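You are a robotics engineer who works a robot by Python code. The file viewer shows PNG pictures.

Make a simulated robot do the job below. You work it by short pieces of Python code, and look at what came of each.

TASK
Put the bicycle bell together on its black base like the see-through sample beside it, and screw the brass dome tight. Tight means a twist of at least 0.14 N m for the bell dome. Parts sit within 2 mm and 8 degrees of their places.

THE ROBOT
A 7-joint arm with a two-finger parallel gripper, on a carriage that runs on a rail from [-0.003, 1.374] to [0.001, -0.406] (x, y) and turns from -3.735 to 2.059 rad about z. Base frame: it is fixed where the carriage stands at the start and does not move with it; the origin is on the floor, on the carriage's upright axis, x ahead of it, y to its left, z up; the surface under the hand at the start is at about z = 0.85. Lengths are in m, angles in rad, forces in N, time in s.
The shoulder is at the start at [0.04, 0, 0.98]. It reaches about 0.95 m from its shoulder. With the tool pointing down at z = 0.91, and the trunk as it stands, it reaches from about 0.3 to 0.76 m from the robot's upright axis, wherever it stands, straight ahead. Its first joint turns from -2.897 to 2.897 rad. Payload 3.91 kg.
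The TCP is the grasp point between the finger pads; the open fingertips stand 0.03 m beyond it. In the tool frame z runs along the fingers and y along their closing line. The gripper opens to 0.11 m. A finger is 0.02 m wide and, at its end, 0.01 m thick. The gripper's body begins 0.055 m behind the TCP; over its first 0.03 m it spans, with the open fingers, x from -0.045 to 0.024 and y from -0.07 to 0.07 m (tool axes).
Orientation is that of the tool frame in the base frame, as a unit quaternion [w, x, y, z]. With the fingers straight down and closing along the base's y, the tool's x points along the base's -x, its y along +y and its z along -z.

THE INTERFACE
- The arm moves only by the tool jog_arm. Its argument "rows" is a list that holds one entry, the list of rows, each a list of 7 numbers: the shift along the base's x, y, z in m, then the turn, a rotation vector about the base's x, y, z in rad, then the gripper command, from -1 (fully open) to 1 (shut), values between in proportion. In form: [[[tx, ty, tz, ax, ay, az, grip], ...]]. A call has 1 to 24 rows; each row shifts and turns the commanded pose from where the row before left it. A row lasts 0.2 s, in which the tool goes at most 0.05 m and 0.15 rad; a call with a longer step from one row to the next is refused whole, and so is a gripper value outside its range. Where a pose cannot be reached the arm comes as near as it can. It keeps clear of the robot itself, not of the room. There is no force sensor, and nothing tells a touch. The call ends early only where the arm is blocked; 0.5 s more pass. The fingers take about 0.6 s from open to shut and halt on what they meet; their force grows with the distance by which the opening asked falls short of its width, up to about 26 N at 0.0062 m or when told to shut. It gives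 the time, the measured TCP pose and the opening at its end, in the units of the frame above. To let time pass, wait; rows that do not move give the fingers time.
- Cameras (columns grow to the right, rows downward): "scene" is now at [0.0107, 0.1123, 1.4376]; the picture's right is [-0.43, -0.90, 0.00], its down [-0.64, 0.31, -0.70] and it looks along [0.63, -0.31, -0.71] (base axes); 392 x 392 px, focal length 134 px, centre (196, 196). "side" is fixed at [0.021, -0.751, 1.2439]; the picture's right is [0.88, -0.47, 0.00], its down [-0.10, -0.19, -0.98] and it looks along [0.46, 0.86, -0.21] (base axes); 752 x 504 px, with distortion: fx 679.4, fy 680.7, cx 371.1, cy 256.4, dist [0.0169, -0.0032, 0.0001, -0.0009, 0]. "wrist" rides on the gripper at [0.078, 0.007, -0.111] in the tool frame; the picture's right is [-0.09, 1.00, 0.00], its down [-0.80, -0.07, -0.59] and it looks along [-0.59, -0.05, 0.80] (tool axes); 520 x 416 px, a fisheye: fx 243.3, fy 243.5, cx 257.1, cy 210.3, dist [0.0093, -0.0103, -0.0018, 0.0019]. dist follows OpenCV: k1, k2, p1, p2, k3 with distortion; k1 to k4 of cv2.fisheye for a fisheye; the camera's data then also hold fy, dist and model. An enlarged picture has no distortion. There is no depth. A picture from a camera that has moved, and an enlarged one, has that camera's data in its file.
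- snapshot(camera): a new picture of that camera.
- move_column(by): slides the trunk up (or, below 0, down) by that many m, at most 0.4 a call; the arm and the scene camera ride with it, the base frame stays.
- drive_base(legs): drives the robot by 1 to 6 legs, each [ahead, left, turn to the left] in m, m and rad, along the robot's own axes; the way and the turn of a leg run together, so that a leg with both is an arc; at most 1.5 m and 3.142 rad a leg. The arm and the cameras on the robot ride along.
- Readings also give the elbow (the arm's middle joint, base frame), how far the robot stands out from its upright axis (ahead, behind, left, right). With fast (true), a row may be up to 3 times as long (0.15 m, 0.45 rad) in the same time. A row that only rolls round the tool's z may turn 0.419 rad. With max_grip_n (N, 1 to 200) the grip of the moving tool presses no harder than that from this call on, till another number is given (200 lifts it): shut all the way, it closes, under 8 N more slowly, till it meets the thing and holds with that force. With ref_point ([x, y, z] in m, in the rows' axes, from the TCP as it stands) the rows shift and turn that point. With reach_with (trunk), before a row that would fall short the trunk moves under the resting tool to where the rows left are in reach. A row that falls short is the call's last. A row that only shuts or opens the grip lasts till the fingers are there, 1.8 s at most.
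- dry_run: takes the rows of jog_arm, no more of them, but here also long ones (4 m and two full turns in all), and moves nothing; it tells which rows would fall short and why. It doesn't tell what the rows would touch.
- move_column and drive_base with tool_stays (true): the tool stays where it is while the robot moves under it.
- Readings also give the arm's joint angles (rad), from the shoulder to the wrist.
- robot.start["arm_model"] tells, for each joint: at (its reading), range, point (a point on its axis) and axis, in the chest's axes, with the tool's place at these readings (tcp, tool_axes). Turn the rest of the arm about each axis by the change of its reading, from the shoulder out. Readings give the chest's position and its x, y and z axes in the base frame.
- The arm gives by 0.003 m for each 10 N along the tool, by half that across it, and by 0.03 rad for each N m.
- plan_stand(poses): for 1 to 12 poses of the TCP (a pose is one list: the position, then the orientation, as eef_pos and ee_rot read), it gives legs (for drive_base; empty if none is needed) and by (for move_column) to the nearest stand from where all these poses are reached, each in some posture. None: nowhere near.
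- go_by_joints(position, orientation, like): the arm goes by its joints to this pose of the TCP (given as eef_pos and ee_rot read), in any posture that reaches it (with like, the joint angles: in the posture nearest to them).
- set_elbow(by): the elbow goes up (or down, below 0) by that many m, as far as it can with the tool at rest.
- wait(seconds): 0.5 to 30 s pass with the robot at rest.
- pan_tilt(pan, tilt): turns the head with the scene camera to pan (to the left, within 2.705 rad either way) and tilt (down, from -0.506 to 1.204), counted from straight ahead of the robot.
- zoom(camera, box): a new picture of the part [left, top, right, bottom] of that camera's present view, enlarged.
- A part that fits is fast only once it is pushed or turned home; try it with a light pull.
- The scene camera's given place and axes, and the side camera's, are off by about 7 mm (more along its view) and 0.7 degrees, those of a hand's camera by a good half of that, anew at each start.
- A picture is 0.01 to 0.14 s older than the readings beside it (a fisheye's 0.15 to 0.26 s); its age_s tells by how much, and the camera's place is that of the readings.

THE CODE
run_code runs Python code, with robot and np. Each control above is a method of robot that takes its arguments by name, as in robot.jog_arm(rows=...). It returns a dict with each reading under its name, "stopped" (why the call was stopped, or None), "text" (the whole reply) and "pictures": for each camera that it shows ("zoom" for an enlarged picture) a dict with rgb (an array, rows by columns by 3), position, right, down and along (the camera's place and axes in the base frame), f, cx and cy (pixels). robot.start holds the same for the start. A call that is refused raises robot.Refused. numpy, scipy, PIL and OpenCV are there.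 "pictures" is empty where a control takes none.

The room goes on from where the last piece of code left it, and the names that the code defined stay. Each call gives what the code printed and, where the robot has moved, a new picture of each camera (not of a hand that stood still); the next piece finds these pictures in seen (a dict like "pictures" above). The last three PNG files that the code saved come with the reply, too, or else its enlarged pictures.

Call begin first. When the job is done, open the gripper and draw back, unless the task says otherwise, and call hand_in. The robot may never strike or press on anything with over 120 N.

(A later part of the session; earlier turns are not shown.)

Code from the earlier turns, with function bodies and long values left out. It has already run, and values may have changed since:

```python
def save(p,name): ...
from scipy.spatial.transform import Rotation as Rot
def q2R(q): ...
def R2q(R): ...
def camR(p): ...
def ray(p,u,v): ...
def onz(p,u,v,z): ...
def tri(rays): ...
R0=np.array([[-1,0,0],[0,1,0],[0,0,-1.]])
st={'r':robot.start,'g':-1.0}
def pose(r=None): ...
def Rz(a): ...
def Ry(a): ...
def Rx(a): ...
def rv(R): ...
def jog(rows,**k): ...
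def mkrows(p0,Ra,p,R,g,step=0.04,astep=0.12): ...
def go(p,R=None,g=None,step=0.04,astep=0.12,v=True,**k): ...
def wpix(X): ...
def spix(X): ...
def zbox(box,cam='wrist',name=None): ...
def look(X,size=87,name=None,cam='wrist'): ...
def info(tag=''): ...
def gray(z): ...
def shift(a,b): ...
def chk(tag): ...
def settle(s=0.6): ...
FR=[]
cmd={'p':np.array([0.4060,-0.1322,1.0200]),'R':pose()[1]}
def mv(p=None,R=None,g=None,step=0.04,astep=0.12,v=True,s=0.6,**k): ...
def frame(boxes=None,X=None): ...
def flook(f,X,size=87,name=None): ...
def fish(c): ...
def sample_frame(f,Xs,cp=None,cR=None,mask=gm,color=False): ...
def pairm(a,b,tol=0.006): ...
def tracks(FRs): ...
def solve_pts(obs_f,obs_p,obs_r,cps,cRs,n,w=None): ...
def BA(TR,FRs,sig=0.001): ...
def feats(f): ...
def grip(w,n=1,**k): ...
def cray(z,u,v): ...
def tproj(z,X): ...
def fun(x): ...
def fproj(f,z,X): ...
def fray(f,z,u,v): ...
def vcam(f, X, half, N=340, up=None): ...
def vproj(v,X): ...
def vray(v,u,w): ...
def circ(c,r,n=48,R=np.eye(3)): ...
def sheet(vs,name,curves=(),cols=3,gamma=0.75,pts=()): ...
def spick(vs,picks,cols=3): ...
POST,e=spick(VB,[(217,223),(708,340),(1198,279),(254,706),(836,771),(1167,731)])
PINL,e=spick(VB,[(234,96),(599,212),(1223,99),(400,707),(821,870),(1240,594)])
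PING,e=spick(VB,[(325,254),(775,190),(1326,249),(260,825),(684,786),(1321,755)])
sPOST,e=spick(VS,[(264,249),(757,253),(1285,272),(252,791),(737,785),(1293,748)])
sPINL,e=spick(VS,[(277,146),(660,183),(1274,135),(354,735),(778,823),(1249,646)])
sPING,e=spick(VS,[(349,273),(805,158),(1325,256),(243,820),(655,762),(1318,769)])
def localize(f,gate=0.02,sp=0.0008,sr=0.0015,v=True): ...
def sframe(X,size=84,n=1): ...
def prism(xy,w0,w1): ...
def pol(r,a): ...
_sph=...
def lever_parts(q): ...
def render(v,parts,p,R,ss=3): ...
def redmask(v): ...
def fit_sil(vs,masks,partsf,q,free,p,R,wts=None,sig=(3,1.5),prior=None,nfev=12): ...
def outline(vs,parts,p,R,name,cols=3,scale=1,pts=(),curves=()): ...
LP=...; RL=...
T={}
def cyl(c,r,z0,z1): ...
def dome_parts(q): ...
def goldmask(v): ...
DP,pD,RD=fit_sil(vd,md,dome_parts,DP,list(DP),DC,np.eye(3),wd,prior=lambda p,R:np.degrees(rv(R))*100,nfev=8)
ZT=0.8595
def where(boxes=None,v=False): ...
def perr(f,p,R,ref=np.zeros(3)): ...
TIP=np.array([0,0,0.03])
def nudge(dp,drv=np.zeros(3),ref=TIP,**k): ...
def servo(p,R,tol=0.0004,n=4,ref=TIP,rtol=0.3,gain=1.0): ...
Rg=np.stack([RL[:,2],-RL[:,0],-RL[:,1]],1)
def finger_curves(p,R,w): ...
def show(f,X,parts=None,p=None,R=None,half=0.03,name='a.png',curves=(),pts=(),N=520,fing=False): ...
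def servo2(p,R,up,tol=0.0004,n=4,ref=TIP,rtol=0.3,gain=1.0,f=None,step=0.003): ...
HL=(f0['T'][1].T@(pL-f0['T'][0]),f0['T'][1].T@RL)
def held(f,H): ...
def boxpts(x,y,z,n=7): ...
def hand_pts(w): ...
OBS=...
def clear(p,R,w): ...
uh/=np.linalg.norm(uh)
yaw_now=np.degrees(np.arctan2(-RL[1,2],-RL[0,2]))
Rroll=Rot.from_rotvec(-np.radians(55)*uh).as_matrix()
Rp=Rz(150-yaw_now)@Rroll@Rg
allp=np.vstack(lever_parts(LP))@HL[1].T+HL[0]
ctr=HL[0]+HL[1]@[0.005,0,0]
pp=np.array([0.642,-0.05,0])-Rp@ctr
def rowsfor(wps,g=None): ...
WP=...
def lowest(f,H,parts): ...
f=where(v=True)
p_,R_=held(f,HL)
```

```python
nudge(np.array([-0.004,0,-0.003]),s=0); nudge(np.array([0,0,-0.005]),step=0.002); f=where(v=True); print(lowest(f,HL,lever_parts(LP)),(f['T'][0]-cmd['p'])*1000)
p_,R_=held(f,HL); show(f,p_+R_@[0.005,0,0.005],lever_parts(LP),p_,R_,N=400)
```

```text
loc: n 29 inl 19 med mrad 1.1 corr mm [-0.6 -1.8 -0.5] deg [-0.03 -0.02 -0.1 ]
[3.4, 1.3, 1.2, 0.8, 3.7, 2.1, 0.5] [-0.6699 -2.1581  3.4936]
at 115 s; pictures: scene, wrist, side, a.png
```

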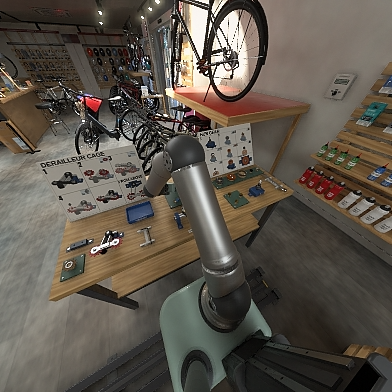

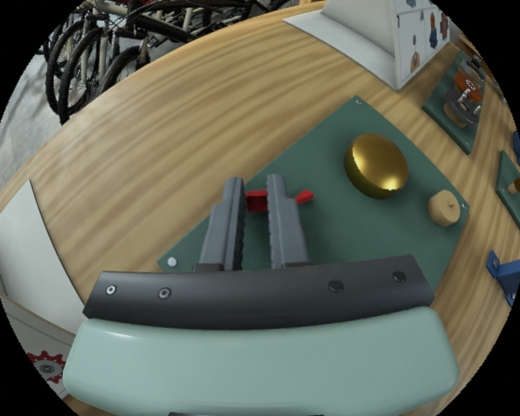

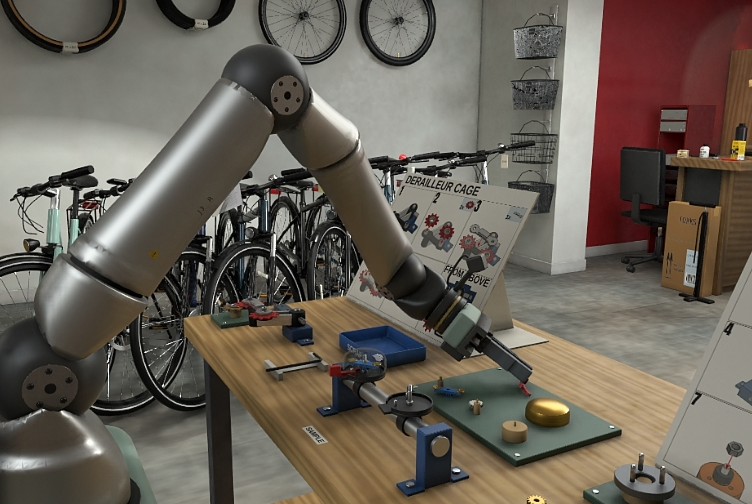

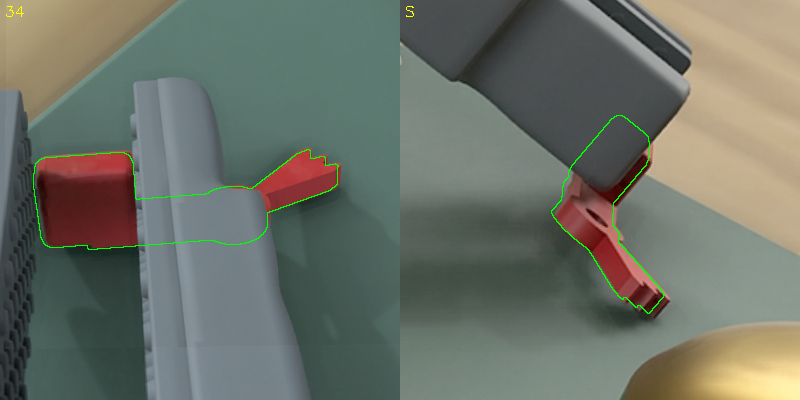

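```python
nudge(np.array([0,0,-0.0004]))
grip(0.0175); grip(0.022)
f=where(); show(f,p_+R_@[0.005,0,0.003],N=400)
```

```text
width 0.0179
width 0.0221
at 118 s; pictures: scene, wrist, side, a.png
```

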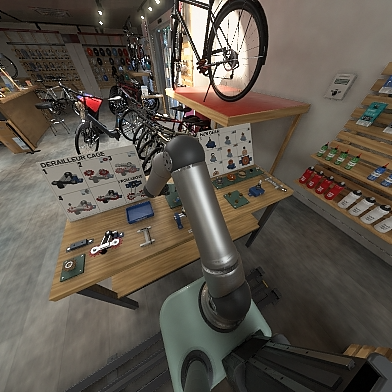

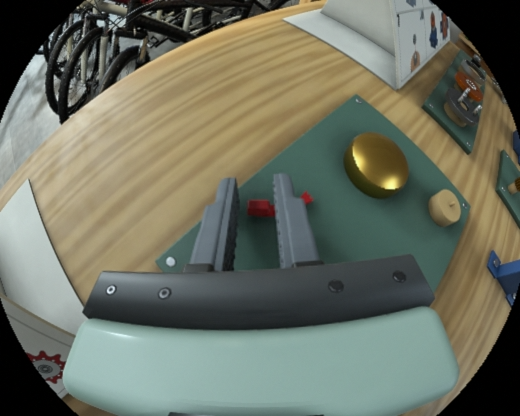

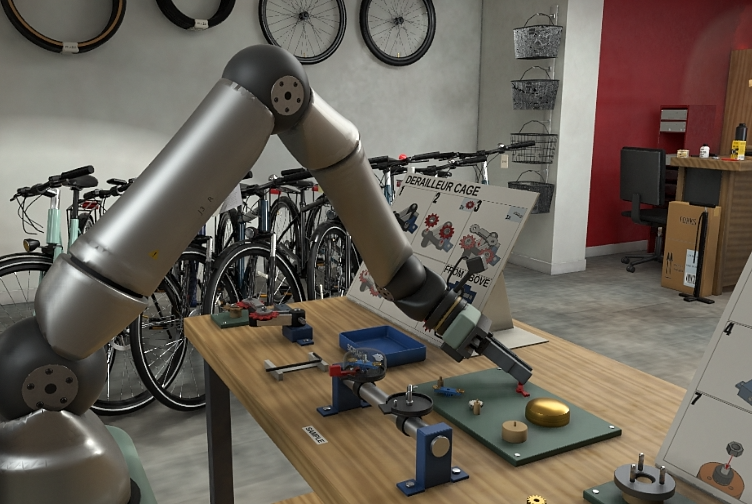

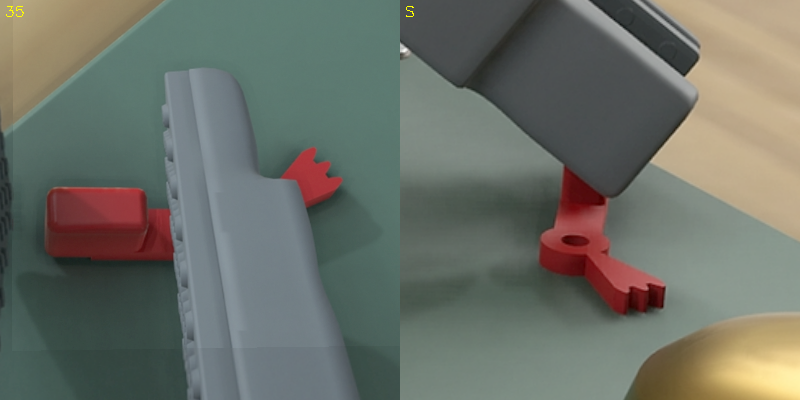

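```python
mv(cmd['p']+[0,0,0.02],step=0.007,s=0); mv(*WP[3],step=0.02,s=0); mv(*WP[2],s=0,astep=0.1); print(st['r']['joint angles'])
L2=np.array([0.640,-0.045,0.863])
mv([0.63,-0.05,0.96],Rz(30)@R0); fa=where(v=True); flook(fa,L2,70)
mv([0.63,-0.05,0.95],Rz(-50)@R0); fb=where(v=True); flook(fb,L2,70)
mv([0.64,-0.04,0.94],Rz(-120)@R0); fc=where(v=True); flook(fc,L2,70); print(st['r']['joint angles'])
sf=sframe(L2)
vs=[vcam(x,L2,0.036,280) for x in (fa,fb,sf)]; ms=[redmask(v) for v in vs]
_,pL2,RL2=fit_sil(vs,ms,lever_parts,LP,[],np.array([0.632,-0.053,ZT]),Rz(60),sig=(10,5,2,1.2))
print(pL2*1000,Rot.from_matrix(RL2).as_euler('ZYX',degrees=True))
outline(vs+[vcam(fc,L2,0.036,280)],lever_parts(LP),pL2,RL2,'a.png',cols=4)
```

```text
at [ 0.6398 -0.0268  0.9104] err mm [-0.4 -2.3  2.2] rot err [ 0.25 -0.03  0.18] w 0.0221 t 119.5
at [ 0.6434 -0.0284  0.9557] err mm [-0.8 -3.9  4.1] rot err [0.33 0.06 0.3 ] w 0.0221 t 120.6
at [ 0.589  -0.0414  0.9831] err mm [-1.  -1.4  3.1] rot err [0.41 0.03 0.16] w 0.0221 t 123.2
[0.508, 0.543, 0.623, 1.518, -0.323, 1.187, -1.929]
at [ 0.6289 -0.0494  0.9629] err mm [-1.1  0.6  2.9] rot err [ 0.17 -0.19 -0.09] w 0.0221 t 127.0
loc: n 84 inl 50 med mrad 1.14 corr mm [-0.6 -0.4 -1.4] deg [-0.03  0.04 -0.03]
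at [ 0.6288 -0.0522  0.9525] err mm [-1.2 -2.2  2.5] rot err [-0.2  -0.16 -0.16] w 0.0221 t 130.3
loc: n 54 inl 33 med mrad 1.01 corr mm [-0.6 -0.3 -0.1] deg [-0.05  0.05  0.03]
at [ 0.6393 -0.0425  0.9431] err mm [-0.7 -2.5  3.1] rot err [0.1  0.06 0.16] w 0.0221 t 133.4
loc: n 30 inl 13 med mrad 1.87 corr mm [ 0.5  0.1 -1.3] deg [-0.01 -0.05 -0.08]
[-0.133, 0.663, -0.323, 1.351, 0.215, 1.164, 1.881]
cost 58.015462219205354
[632.5916 -55.0639 859.443 ] [46.6041  0.4051  0.218 ]
at 133 s; pictures: scene, wrist, side, a.png
```

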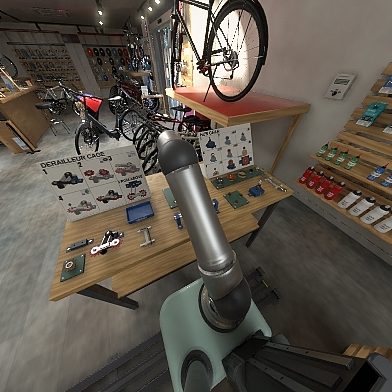

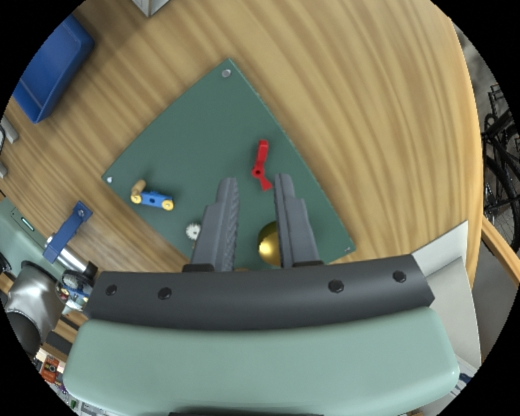

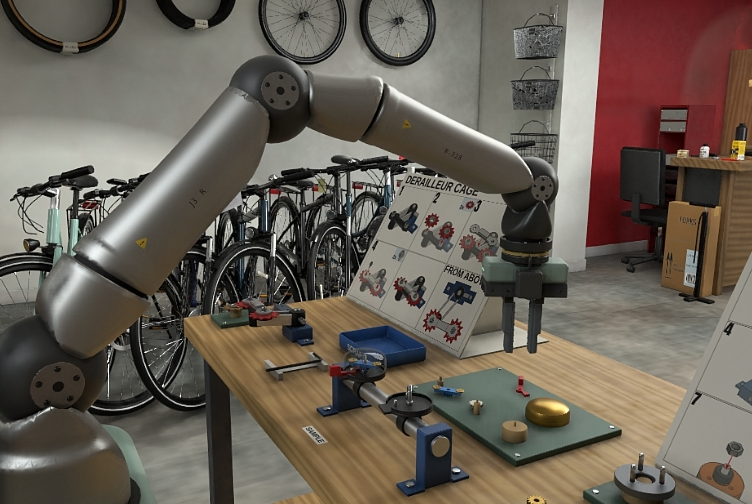

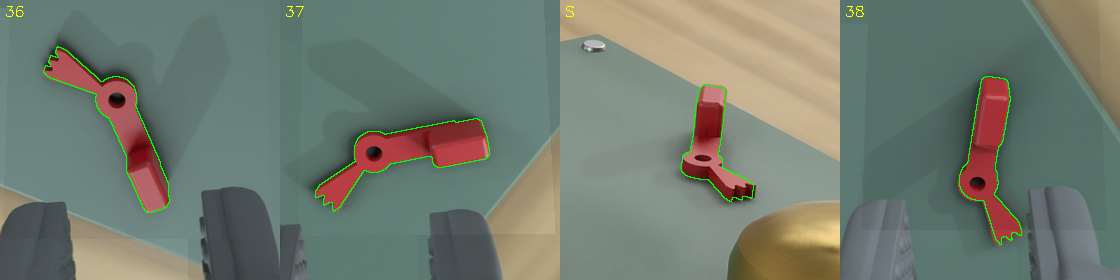

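```python
def lever_parts(q):
    P=[prism([pol(q['Rh'],a) for a in range(0,360,12)],0,q['t']),prism([(0,-q['b']),(q['ua'],-q['b']),(q['ua'],q['b']),(0,q['b'])],0,q['t'])]
    r=q['rr']; box=prism([(q['u0']+r,-q['b']+r),(q['u1']-r,-q['b']+r),(q['u1']-r,q['b']-r),(q['u0']+r,q['b']-r)],r,q['w1']-r)
    P.append((box[:,None]+r*_sph[None]).reshape(-1,3))
    P.append(prism([pol(q['ap'],q['phi'])]+[pol(q['Rr'],q['phi']+a*q['ha']) for a in (-1,-.5,0,.5,1)],q['s0'],q['s1']))
    for k in (-1,0,1):
        a=q['phi']+q.get('pit',9)*k; P.append(prism([pol(q['Rr']-.3,a-3.2),pol(q['Rt'],a-0.9),pol(q['Rt'],a+0.9),pol(q['Rr']-.3,a+3.2)],q['s0'],q['s1']))
    return [p/1000 for p in P]
def ortho(f,c,half,N=500,yaw=0):
    s=(np.arange(N)-(N-1)/2)*2*half/N; Rr=Rz(yaw)
    Xs=np.array(c)+s[None,:,None]*Rr[:,0]-s[:,None,None]*Rr[:,1]
    im,ok=sample_frame(f,Xs,mask=None,color=True)
    # expressed as a far, straight-down virtual camera (x right, y up)
    return {'im':np.clip(im,0,255).astype(np.uint8),'X':np.array(c,float),'r':Rr[:,0],'d':-Rr[:,1],'a':np.array([0,0,-1.]),'D':1000.,'k':2*half/N,'N':N,'cp':np.array(c)+[0,0,1000.],'fid':f['id']}
top=pL2+RL2@[0,0,0.0036]
cv=[circ(top,0.0021),circ(top,0.0052)]+[np.array([top,top+RL2@(np.array(pol(0.022,215.5+9*k)+[0]))]) for k in (-1,0,1)]+[np.array([top,top+RL2@[0.02,0,0]])]
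o1=[ortho(x,top+RL2@[-0.005,-0.003,0],0.018,500,46.6) for x in (fa,fb,fc)]
sheet(o1,'a.png',curves=cv)
g=T['gear']; o2=[ortho(FR[i],g,0.012,400) for i in (2,6)]+[ortho(FR[1],[sPING[0],sPING[1],0.9292],0.012,400),ortho(FR[10],[sPING[0],sPING[1],0.9292],0.012,400)]
sheet(o2,'b.png',cols=4,curves=[circ(g,0.0096),circ(g,0.00175)],gamma=1.3)
```

```text
at 133 s; pictures: a.png, b.png
```

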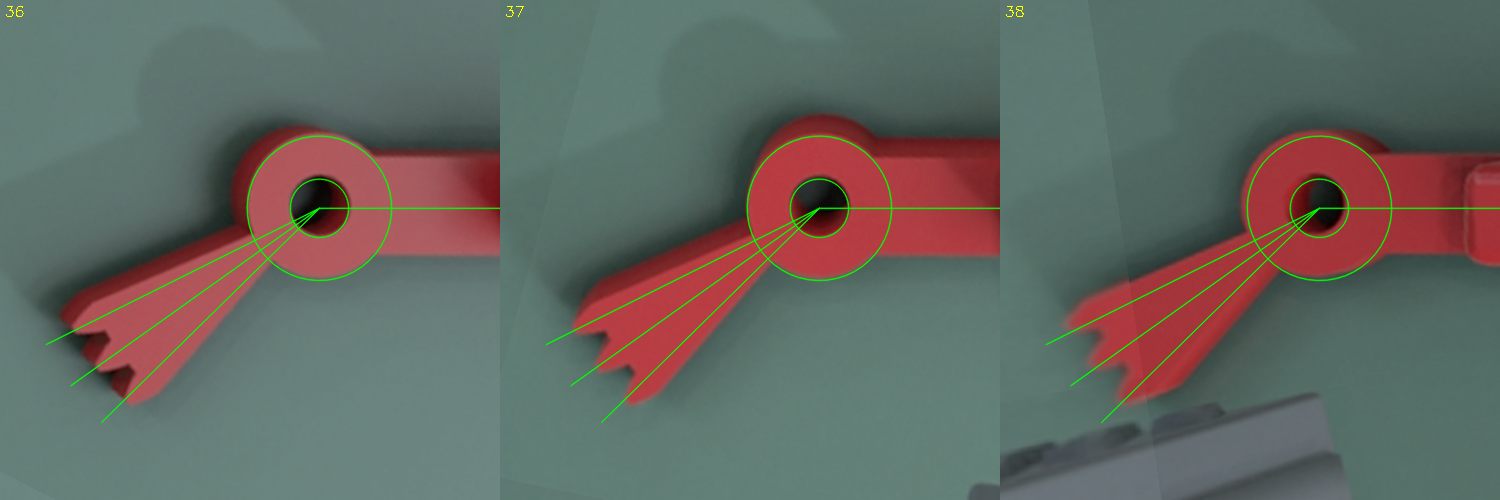

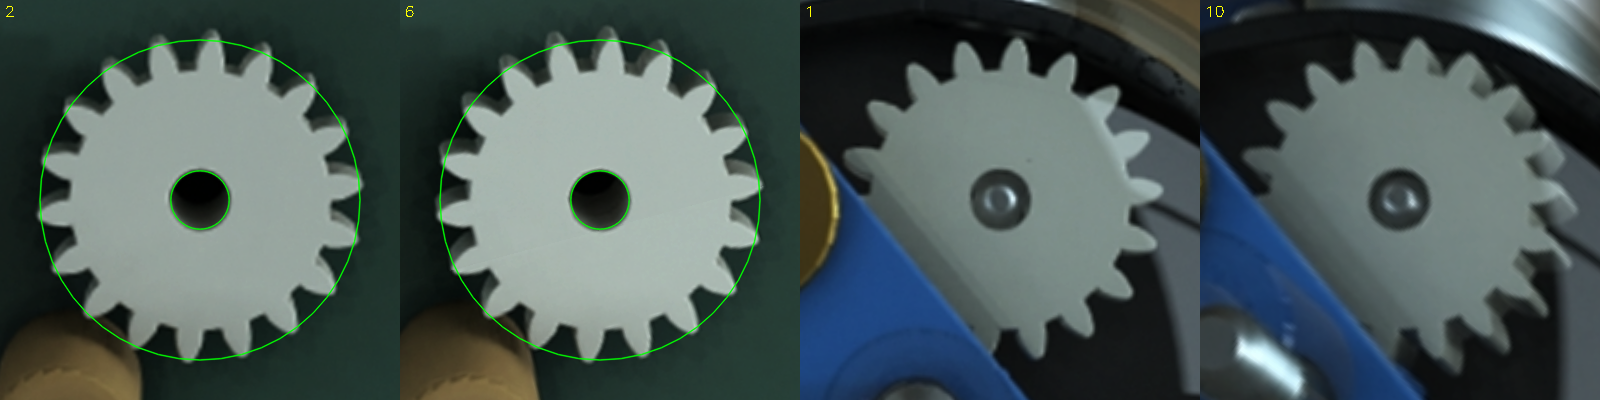

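```python
LP['phi']=216.4; LP['pit']=9.47
RL2=Rz(46.6); pL2[2]=ZT
Rg2=np.stack([RL2[:,0],-RL2[:,1],-RL2[:,2]],1)
pg2=pL2+RL2@[0.0225,0,0.004]-Rg2@TIP
grip(0.016)
mv(pg2+[0.001,0.002,0.016],Rg2,step=0.015)
f=servo(pg2+[0,0,0.014],Rg2,n=3,tol=0.0006)
nudge(np.array([0,0,-0.0135]),step=0.004); f=where(); e,er=perr(f,pg2,Rg2,TIP); print('err u,v,w',RL2.T@e*1000,np.degrees(er))
show(f,pL2+RL2@[0.012,0,0.005],lever_parts(LP),pL2,RL2,fing=True,N=440)
```

```text
width 0.0161
at [ 0.6483 -0.0388  0.9132] err mm [-0.8 -2.1  3.7] rot err [0.06 0.15 0.17] w 0.0161 t 136.2
 err mm [0.98 0.17 6.03] deg [0.04 0.21 0.51] inl 11 read-vis [-0.8 -0.2 -0.3]
 err mm [-0.68 -0.55  0.07] deg [ 0.1   0.14 -0.42] inl 13 read-vis [-0.1  0.1 -0.9]
 err mm [-0.3   0.46 -0.19] deg [-0.11 -0.22  0.09] inl 13 read-vis [0.2 0.3 0.5]
err u,v,w [0.6967 0.3621 0.539 ] [-0.1796 -0.2191  0.0045]
at 140 s; pictures: scene, wrist, side, a.png
```

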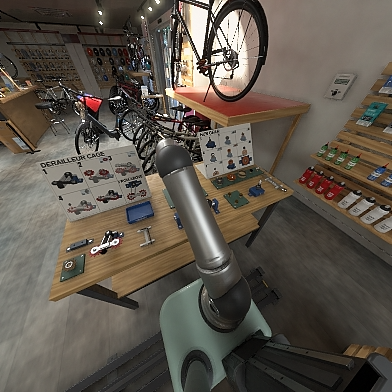

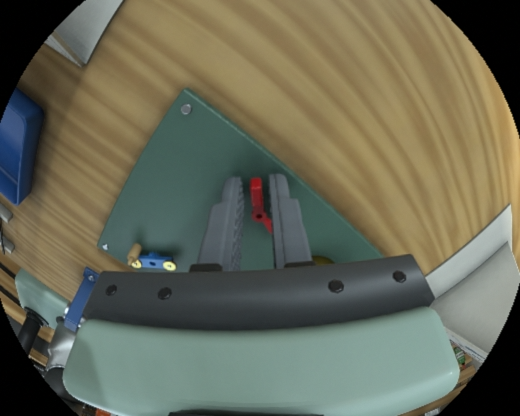

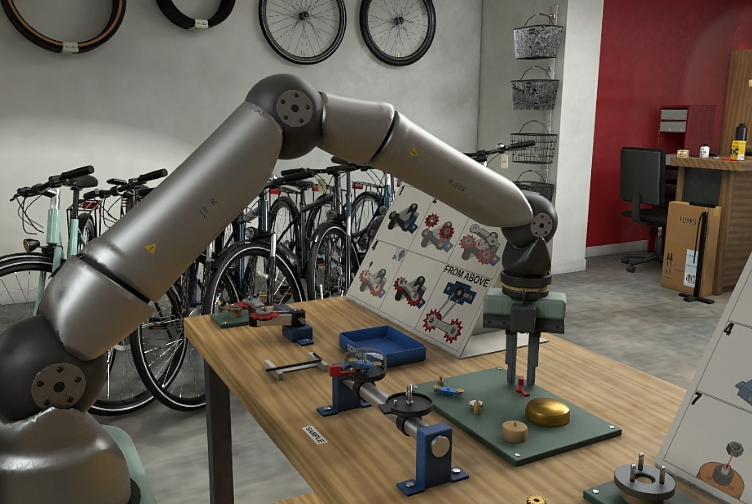

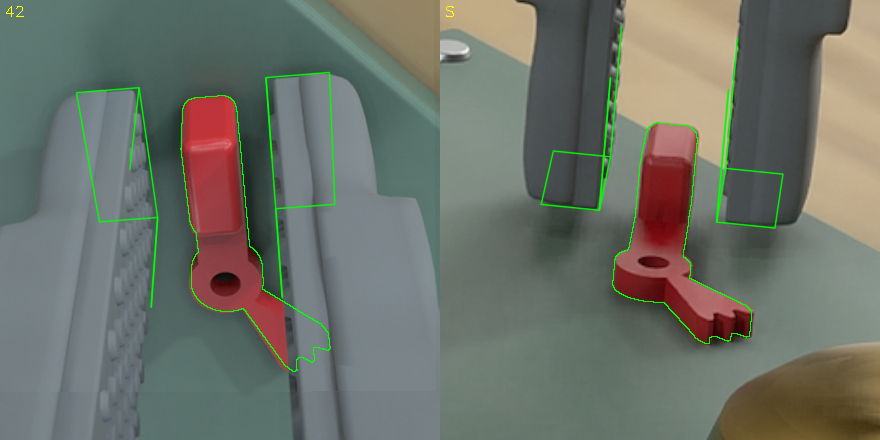

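```python
grip(0.0,max_grip_n=7); grip(0.0,max_grip_n=18)
f0=where(); HL=(f0['T'][1].T@(pL2-f0['T'][0]),f0['T'][1].T@RL2); HL[0][1]=0; print(HL)
nudge(np.array([0,0,0.01]),step=0.004,s=0)
mv([0.62,-0.05,1.0],step=0.03,s=0)
ZB=0.9205
ANG=np.degrees(np.arctan2(*((PINL-POST)+(sPINL-sPOST))[[1,0]])); print(ANG)
def tcp_for(p,R,H): Rt=R@H[1].T; return np.array(p)-Rt@H[0],Rt
pt,Rt=tcp_for([PINL[0],PINL[1],ZB],Rz(ANG),HL)
mv([0.45,-0.12,1.01],Rt,s=0)
mv(pt+[0,0,0.025],Rt,step=0.02); f=where(v=True)
p_,R_=held(f,HL); show(f,p_+R_@[0.002,0,-0.003],lever_parts(LP),p_,R_,N=600,half=0.033,pts=[POST,PINL,PING]); print(st['r']['width'])
```

```text
width 0.0063
width 0.0061
(array([-0.0231,  0.    ,  0.0344]), array([[ 1.    ,  0.0003,  0.0007],
       [ 0.0003, -1.    ,  0.005 ],
       [ 0.0007, -0.005 , -1.    ]]))
at [ 0.6204 -0.0534  1.0042] err mm [ 0.4 -3.4  4.2] rot err [ 0.17 -0.01  0.16] w 0.0061 t 145.2
169.28647921741006
at [ 0.4499 -0.1208  1.013 ] err mm [-0.1 -0.8  3. ] rot err [-0.18 -0.11  0.03] w 0.0061 t 149.2
at [ 0.3598 -0.1277  0.9871] err mm [-1.  -0.3  7.2] rot err [-0.08 -0.24 -0.2 ] w 0.0061 t 151.1
loc: n 202 inl 167 med mrad 0.48 corr mm [0.6 0.2 0.1] deg [-0.08  0.04 -0.05]
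0.0061
at 151 s; pictures: scene, wrist, side, a.png
```

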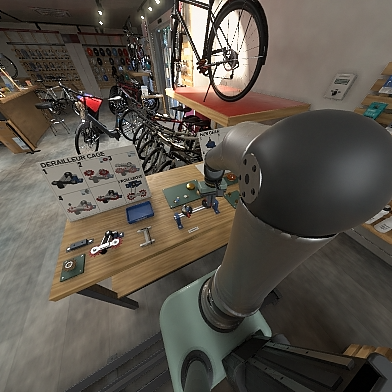

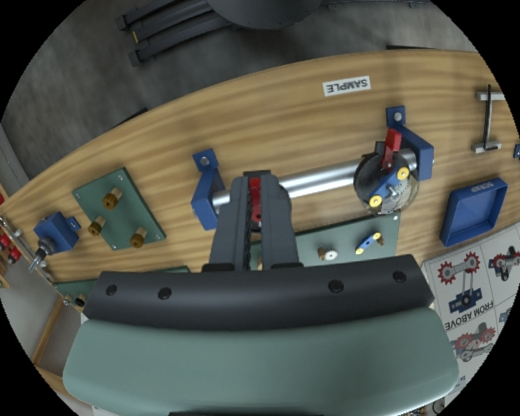

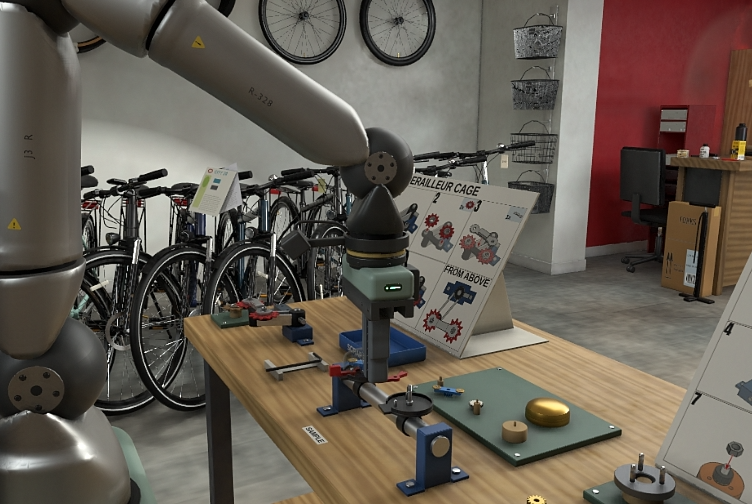

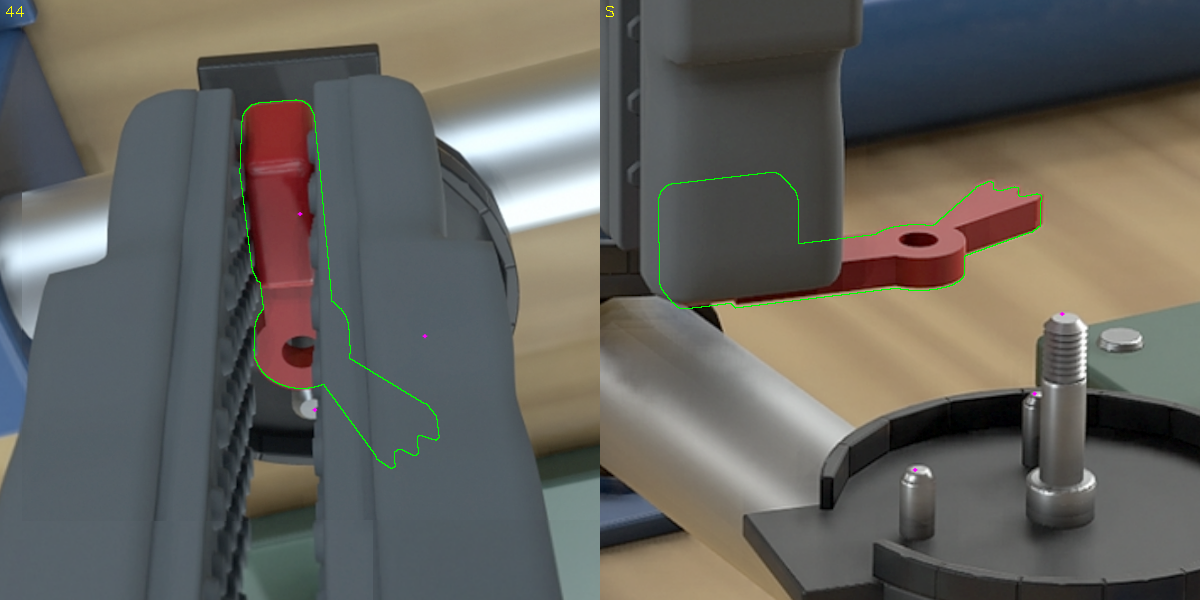

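```python
vs=[vcam(f,p_+R_@[0.002,0,-0.003],0.033,600),vcam(f['side'],p_+R_@[0.002,0,-0.003],0.033,600)]
X,e=spick(vs,[(301,352),(919,239)],cols=2); print(X*1000,e,(p_+R_@[0,0,0.0036])*1000)
cmd['p']=f['T'][0].copy()
def hservo(H,p,R,tol=0.0003,n=5,rtol=0.4,f=None,axes=(1,1,1),gain=1.0):
    pt,Rt=tcp_for(p,R,H)
    for i in range(n+1):
        if f is None: f=where()
        e,er=perr(f,pt,Rt,H[0])
        print(' err mm',np.round(e*1000,2),'deg',np.round(np.degrees(er),2),'inl',f.get('ninl'),'vis-cmd',np.round((f['T'][0]-cmd['p'])*1000,1))
        if (np.linalg.norm(e*axes)<tol and np.degrees(np.linalg.norm(er))<rtol*1.5) or i==n: break
        nudge(-e*gain,-er if np.degrees(np.linalg.norm(er))>rtol else np.zeros(3),H[0],step=0.005); f=None
    return f
f=hservo(HL,[PINL[0],PINL[1],PINL[2]+0.003],Rz(ANG),f=f,axes=(1,1,0.3))
p_,R_=held(f,HL); show(f,p_+R_@[0.002,0,-0.003],lever_parts(LP),p_,R_,N=500,half=0.025,pts=[POST,PINL,PING])
```

```text
[ 383.3794 -131.5415  956.0129] [0.09 0.09] [ 383.3099 -131.4472  955.7128]
 err mm [-0.14  0.02 20.73] deg [-0.12 -0.25 -0.02] inl 167 vis-cmd [0. 0. 0.]
 err mm [ 1.43 -1.61 -0.14] deg [-0.12 -0.23 -0.01] inl 143 vis-cmd [ 1.4 -1.6 -0.1]
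 err mm [-0.02 -0.87 -1.93] deg [-0.14 -0.28 -0.01] inl 148 vis-cmd [ 1.4 -2.5 -2.1]
 err mm [-0.86  0.03  0.91] deg [-0.12 -0.25 -0.02] inl 146 vis-cmd [ 0.6 -2.5 -1.2]
 err mm [ 0.05 -0.39 -0.19] deg [-0.13 -0.26 -0.01] inl 150 vis-cmd [ 0.6 -2.8 -1.4]
 err mm [ 0.51  0.43 -0.16] deg [-0.11 -0.24 -0.01] inl 147 vis-cmd [ 1.1 -2.4 -1.5]
at 157 s; pictures: scene, wrist, side, a.png
```

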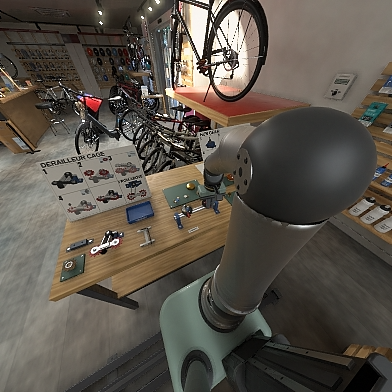

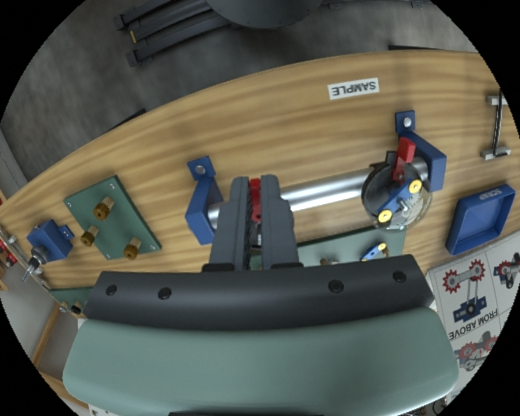

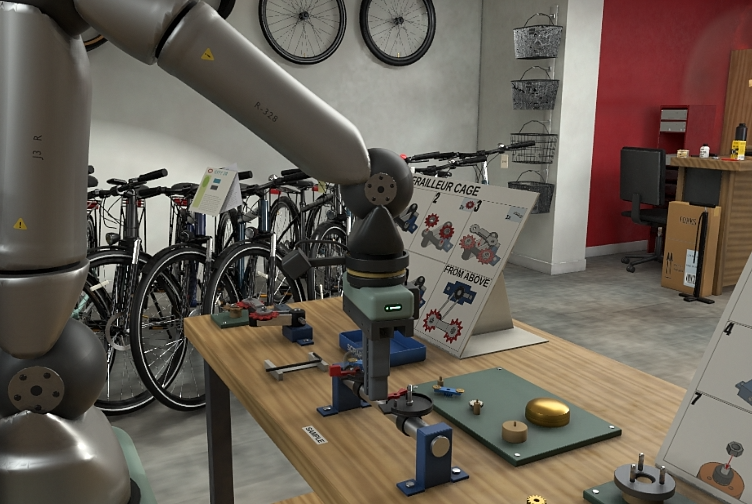

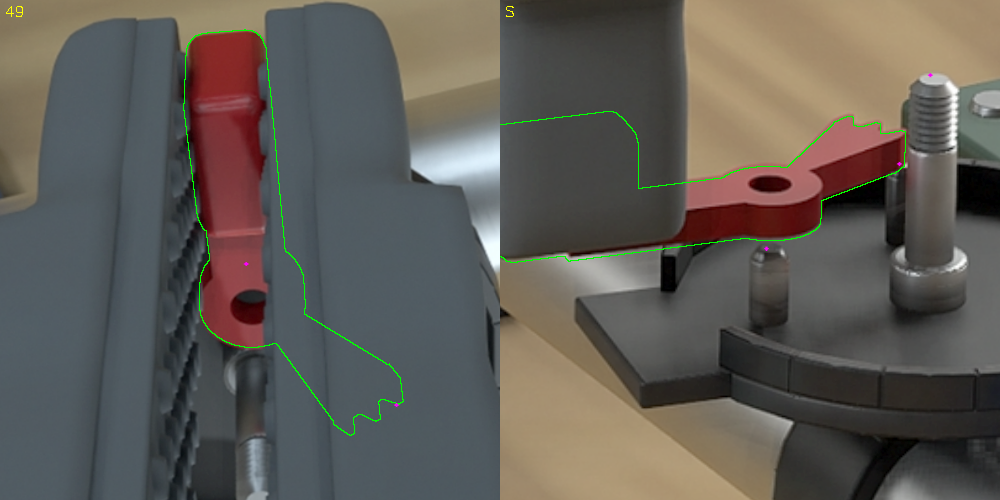

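```python
def step_check(H,p,R,d,parts,name='a.png',half=0.025,off=(0.002,0,0),step=0.002,N=500,drv=np.zeros(3)):
    if d is not None: nudge(np.array(d)/1000,drv,ref=H[0],step=step)
    f=where(); pt,Rt=tcp_for(p,R,H); e,er=perr(f,pt,Rt,H[0])
    print(' err mm',np.round(e*1000,2),'deg',np.round(np.degrees(er),2),'inl',f.get('ninl'),'vis-cmd',np.round((f['T'][0]-cmd['p'])*1000,1),'w',st['r']['width'])
    p_,R_=held(f,H)
    if name: show(f,p_+R_@np.array(off),parts,p_,R_,N=N,half=half,name=name)
    return f
tgtL=([PINL[0],PINL[1],ZB],Rz(ANG))
f=step_check(HL,*tgtL,[-0.2,-0.1,-4.5],lever_parts(LP))
```

```text
err mm [-0.19  1.09  7.3 ] deg [-0.26 -0.35 -0.11] inl 142 vis-cmd [ 0.6 -1.5 -0.5] w 0.0061
at 159 s; pictures: scene, wrist, side, a.png
```

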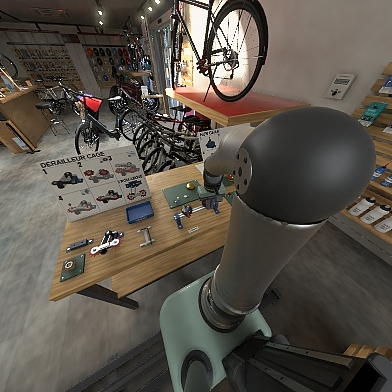

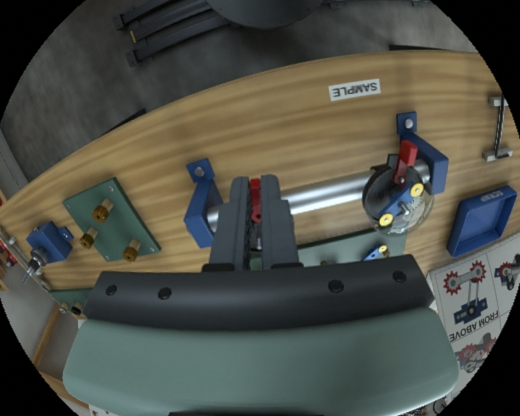

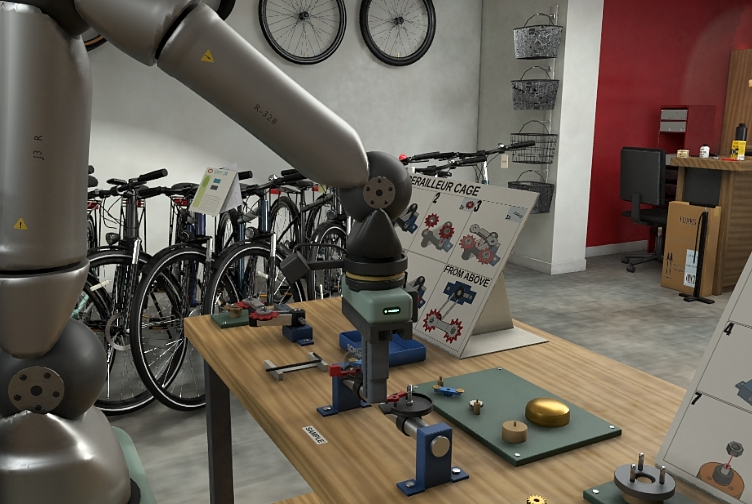

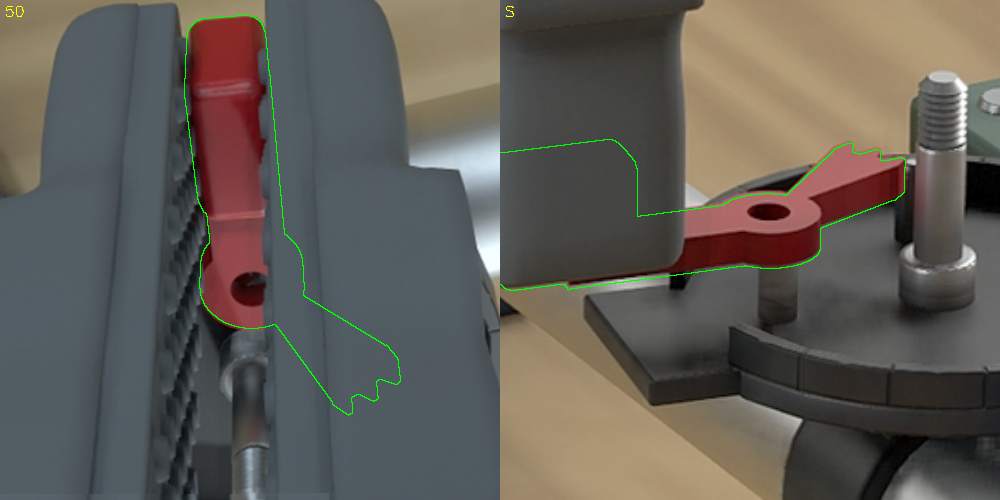

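```python
f=step_check(HL,*tgtL,[0.4,-1.0,-1.0],lever_parts(LP))
```

```text
err mm [0.44 0.24 6.28] deg [-0.19 -0.28 -0.06] inl 140 vis-cmd [ 0.8 -1.4 -0.5] w 0.0061
at 160 s; pictures: scene, wrist, side, a.png
```

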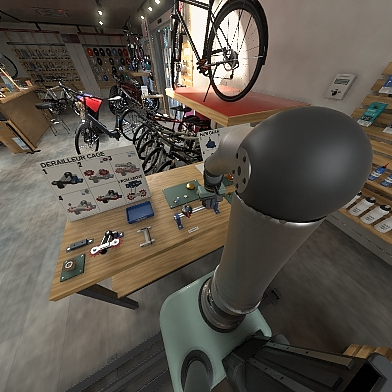

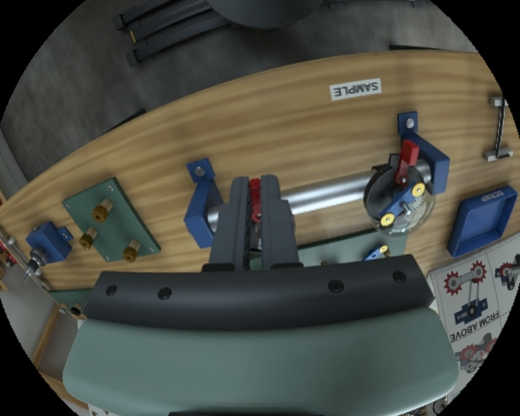

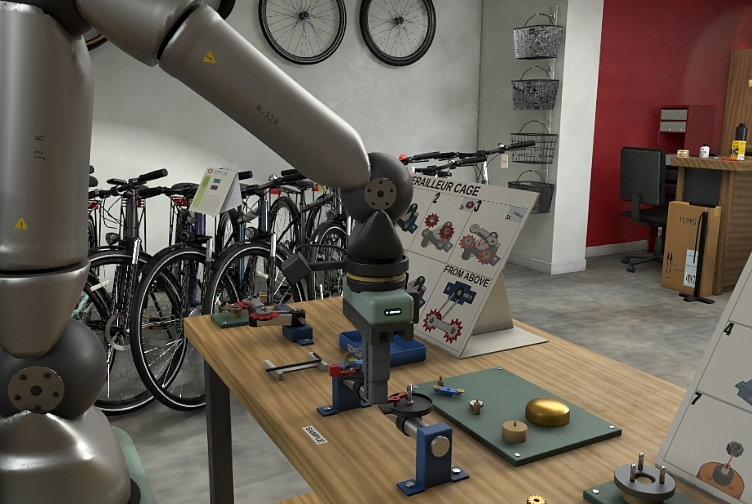

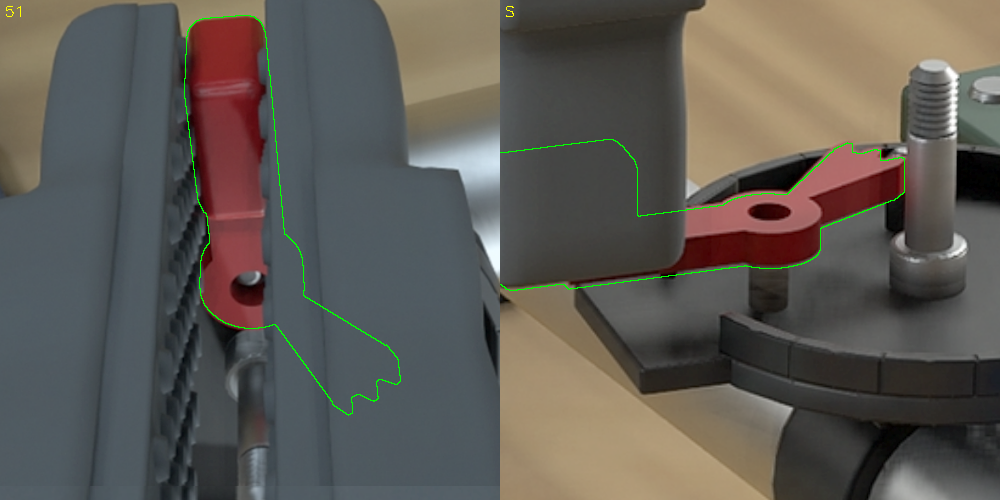

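```python
f=step_check(HL,*tgtL,[0,-0.2,-3.0],lever_parts(LP),name=None)
f=step_check(HL,*tgtL,[0,0,-3.0],lever_parts(LP))
```

```text
err mm [0.28 0.19 2.24] deg [-0.14 -0.28 -0.03] inl 140 vis-cmd [ 0.7 -1.3 -1.5] w 0.0061
 err mm [ 0.44  0.05 -0.05] deg [-0.13 -0.29 -0.01] inl 135 vis-cmd [ 0.8 -1.5 -0.8] w 0.0061
at 163 s; pictures: scene, wrist, side, a.png
```

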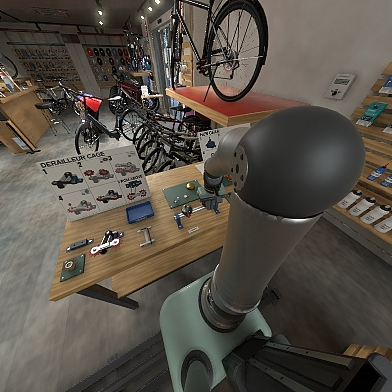

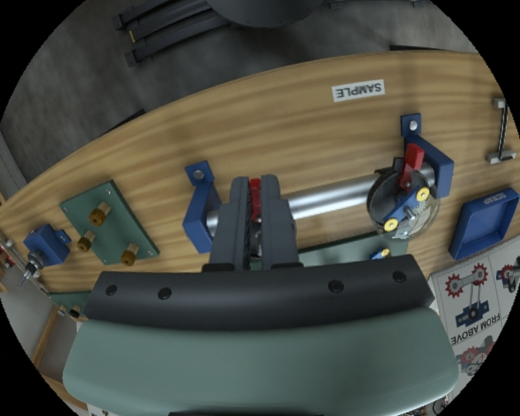

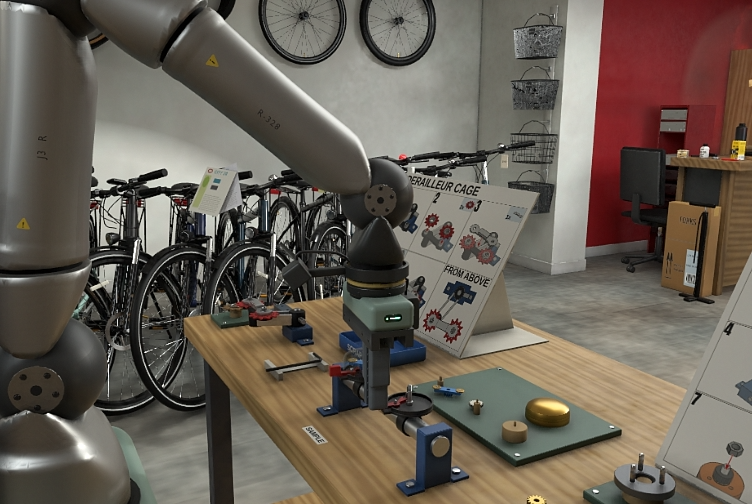

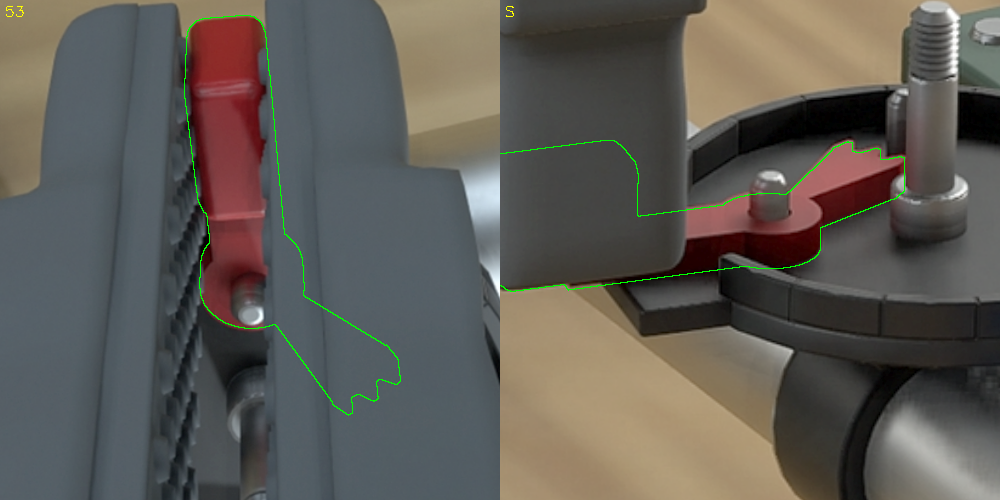

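```python
f=step_check(HL,*tgtL,[0,0,-0.8],lever_parts(LP),name=None)
grip(0.0105); grip(0.018)
nudge(np.array([0,0,0.02]),step=0.006,s=0)
mv([0.395,-0.13,1.0],Rz(-11)@R0,s=0); grip(0.06)
def planar_fit(fs,parts_f,q,p,yaw,maskf,half=0.035,X=None,wts=None,free_z=True):
    X=p if X is None else X
    vs=[vcam(x,X,half,280) for x in fs]; ms=[maskf(v) for v in vs]
    _,p1,R1=fit_sil(vs,ms,parts_f,q,[],np.array(p),Rz(yaw),wts,sig=(4,2,1.2))
    print(p1*1000,Rot.from_matrix(R1).as_euler('ZYX',degrees=True)); return p1,R1,vs
fa=where(v=True); flook(fa,PINL,87); sf=sframe(PINL)
pL3,RL3,vs=planar_fit([fa,sf],lever_parts,LP,np.array([PINL[0],PINL[1],ZB]),ANG,redmask)
outline(vs,lever_parts(LP),pL3,RL3,'a.png',cols=2,scale=2)
```

```text
err mm [ 0.39 -0.23  0.01] deg [-0.08 -0.42  0.  ] inl 144 vis-cmd [ 0.7 -1.8  0. ] w 0.0061
width 0.0101
width 0.0181
at [ 0.3949 -0.1328  0.9979] err mm [-0.1 -2.8 -2.1] rot err [-0.24 -0.09  0.22] w 0.0181 t 168.0
width 0.0599
loc: n 236 inl 204 med mrad 0.39 corr mm [-0.3 -0.3 -0.2] deg [-0.03 -0.01 -0.03]
cost 172.83879698616101
[ 383.9867 -131.71    920.6132] [169.5514  -0.4626   0.384 ]
at 169 s; pictures: scene, wrist, side, a.png
```

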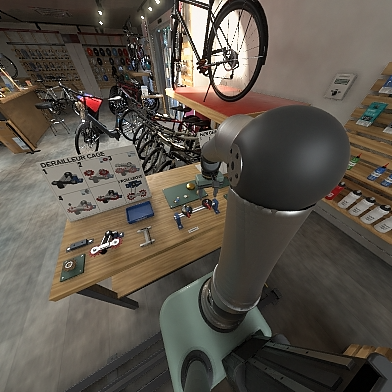

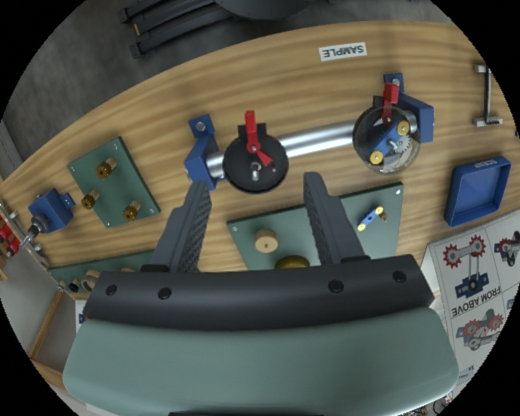

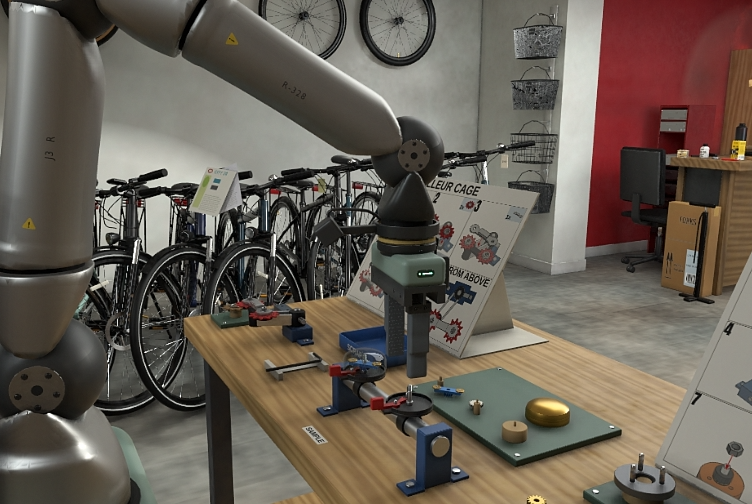

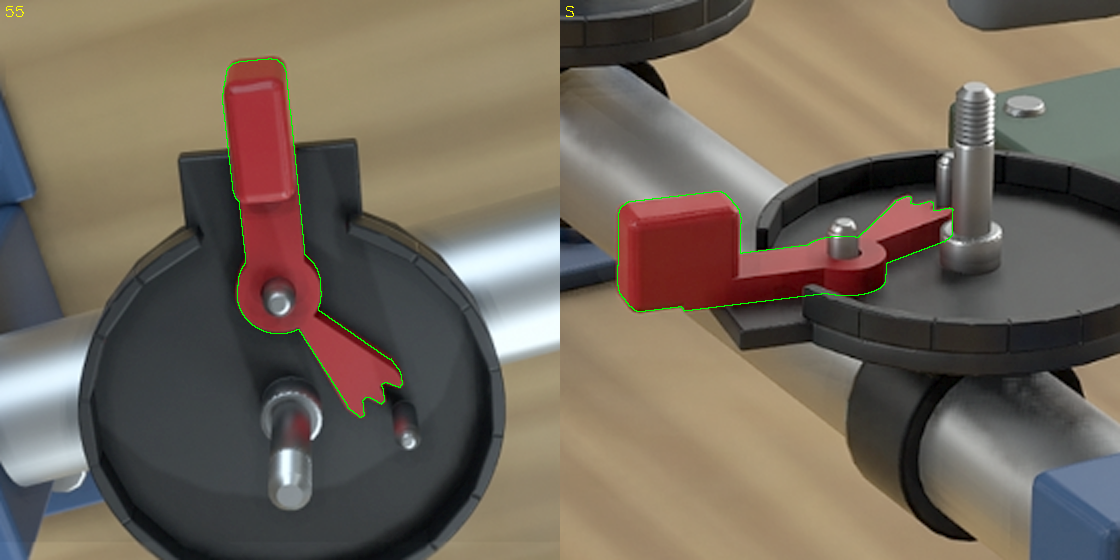

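```python
def gear_parts(q):
    P=[prism([pol(q['Rr'],a) for a in range(0,360,10)],q['z0'],q['z1'])]
    for k in range(18):
        a=20*k; P.append(prism([pol(q['Rr']-.2,a-5.6),pol(8.7,a-4.6),pol(q['Rt'],a-1.3),pol(q['Rt'],a+1.3),pol(8.7,a+4.6),pol(q['Rr']-.2,a+5.6)],q['z0'],q['z1']))
    P.append(prism([pol(q['rr'],a) for a in range(0,360,18)],0,q['z0']))
    n=q.get('n',10)
    for k in range(n):
        a=q['ph']+360/n*k; s=10/n; P.append(prism([pol(q['rr']-.2,a-10*s),pol(q['rt']-.95,a-8*s),pol(q['rt'],a-2*s),pol(q['rt'],a+2*s),pol(q['rt']-.95,a+8*s),pol(q['rr']-.2,a+10*s)],0,q['zp']))
    return [p/1000 for p in P]
GP=dict(Rr=7.75,Rt=9.65,z0=5.0,z1=8.6,rr=3.9,rt=5.8,ph=40.,zp=5.0)
pG=np.array([T['gear'][0],T['gear'][1],ZT]); RG=Rz(5)
Rg3=Rz(65)@R0; pg3=pG+[0,0,0.0051]-Rg3@TIP
grip(0.026)
mv([0.50,-0.09,1.01],Rg3,s=0); mv(pg3+[0,0.002,0.03],step=0.03,s=0.3)
f=servo(pg3+[0,0,0.018],Rg3,n=3,tol=0.0006)
nudge(np.array([0,0,-0.012]),step=0.004); f=servo(pg3+[0,0,0.006],Rg3,n=2,tol=0.0007)
show(f,pG+[0,0,0.008],gear_parts(GP),pG,RG,fing=True,N=440,half=0.025)
```

```text
width 0.0258
at [ 0.5012 -0.0913  1.0071] err mm [ 1.2 -1.3 -2.9] rot err [ 0.28 -0.23  0.25] w 0.0258 t 174.1
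Traceback (most recent call last):
  File "code46", line 15, in <module>
    mv([0.50,-0.09,1.01],Rg3,s=0); mv(pg3+[0,0.002,0.03],step=0.03,s=0.3)
                                   ~~^^^^^^^^^^^^^^^^^^^^^^^^^^^^^^^^^^^^
  File "code9", line 12, in mv
    if s: settle(s)
          ~~~~~~^^^
  File "code8", line 8, in settle
    st['r']=robot.wait(seconds=s); return st['r']
            ~~~~~~~~~~^^^^^^^^^^^
Refused: 0.3 is not a number from 0.5 to 30
at 175 s; pictures: scene, wrist, side
```

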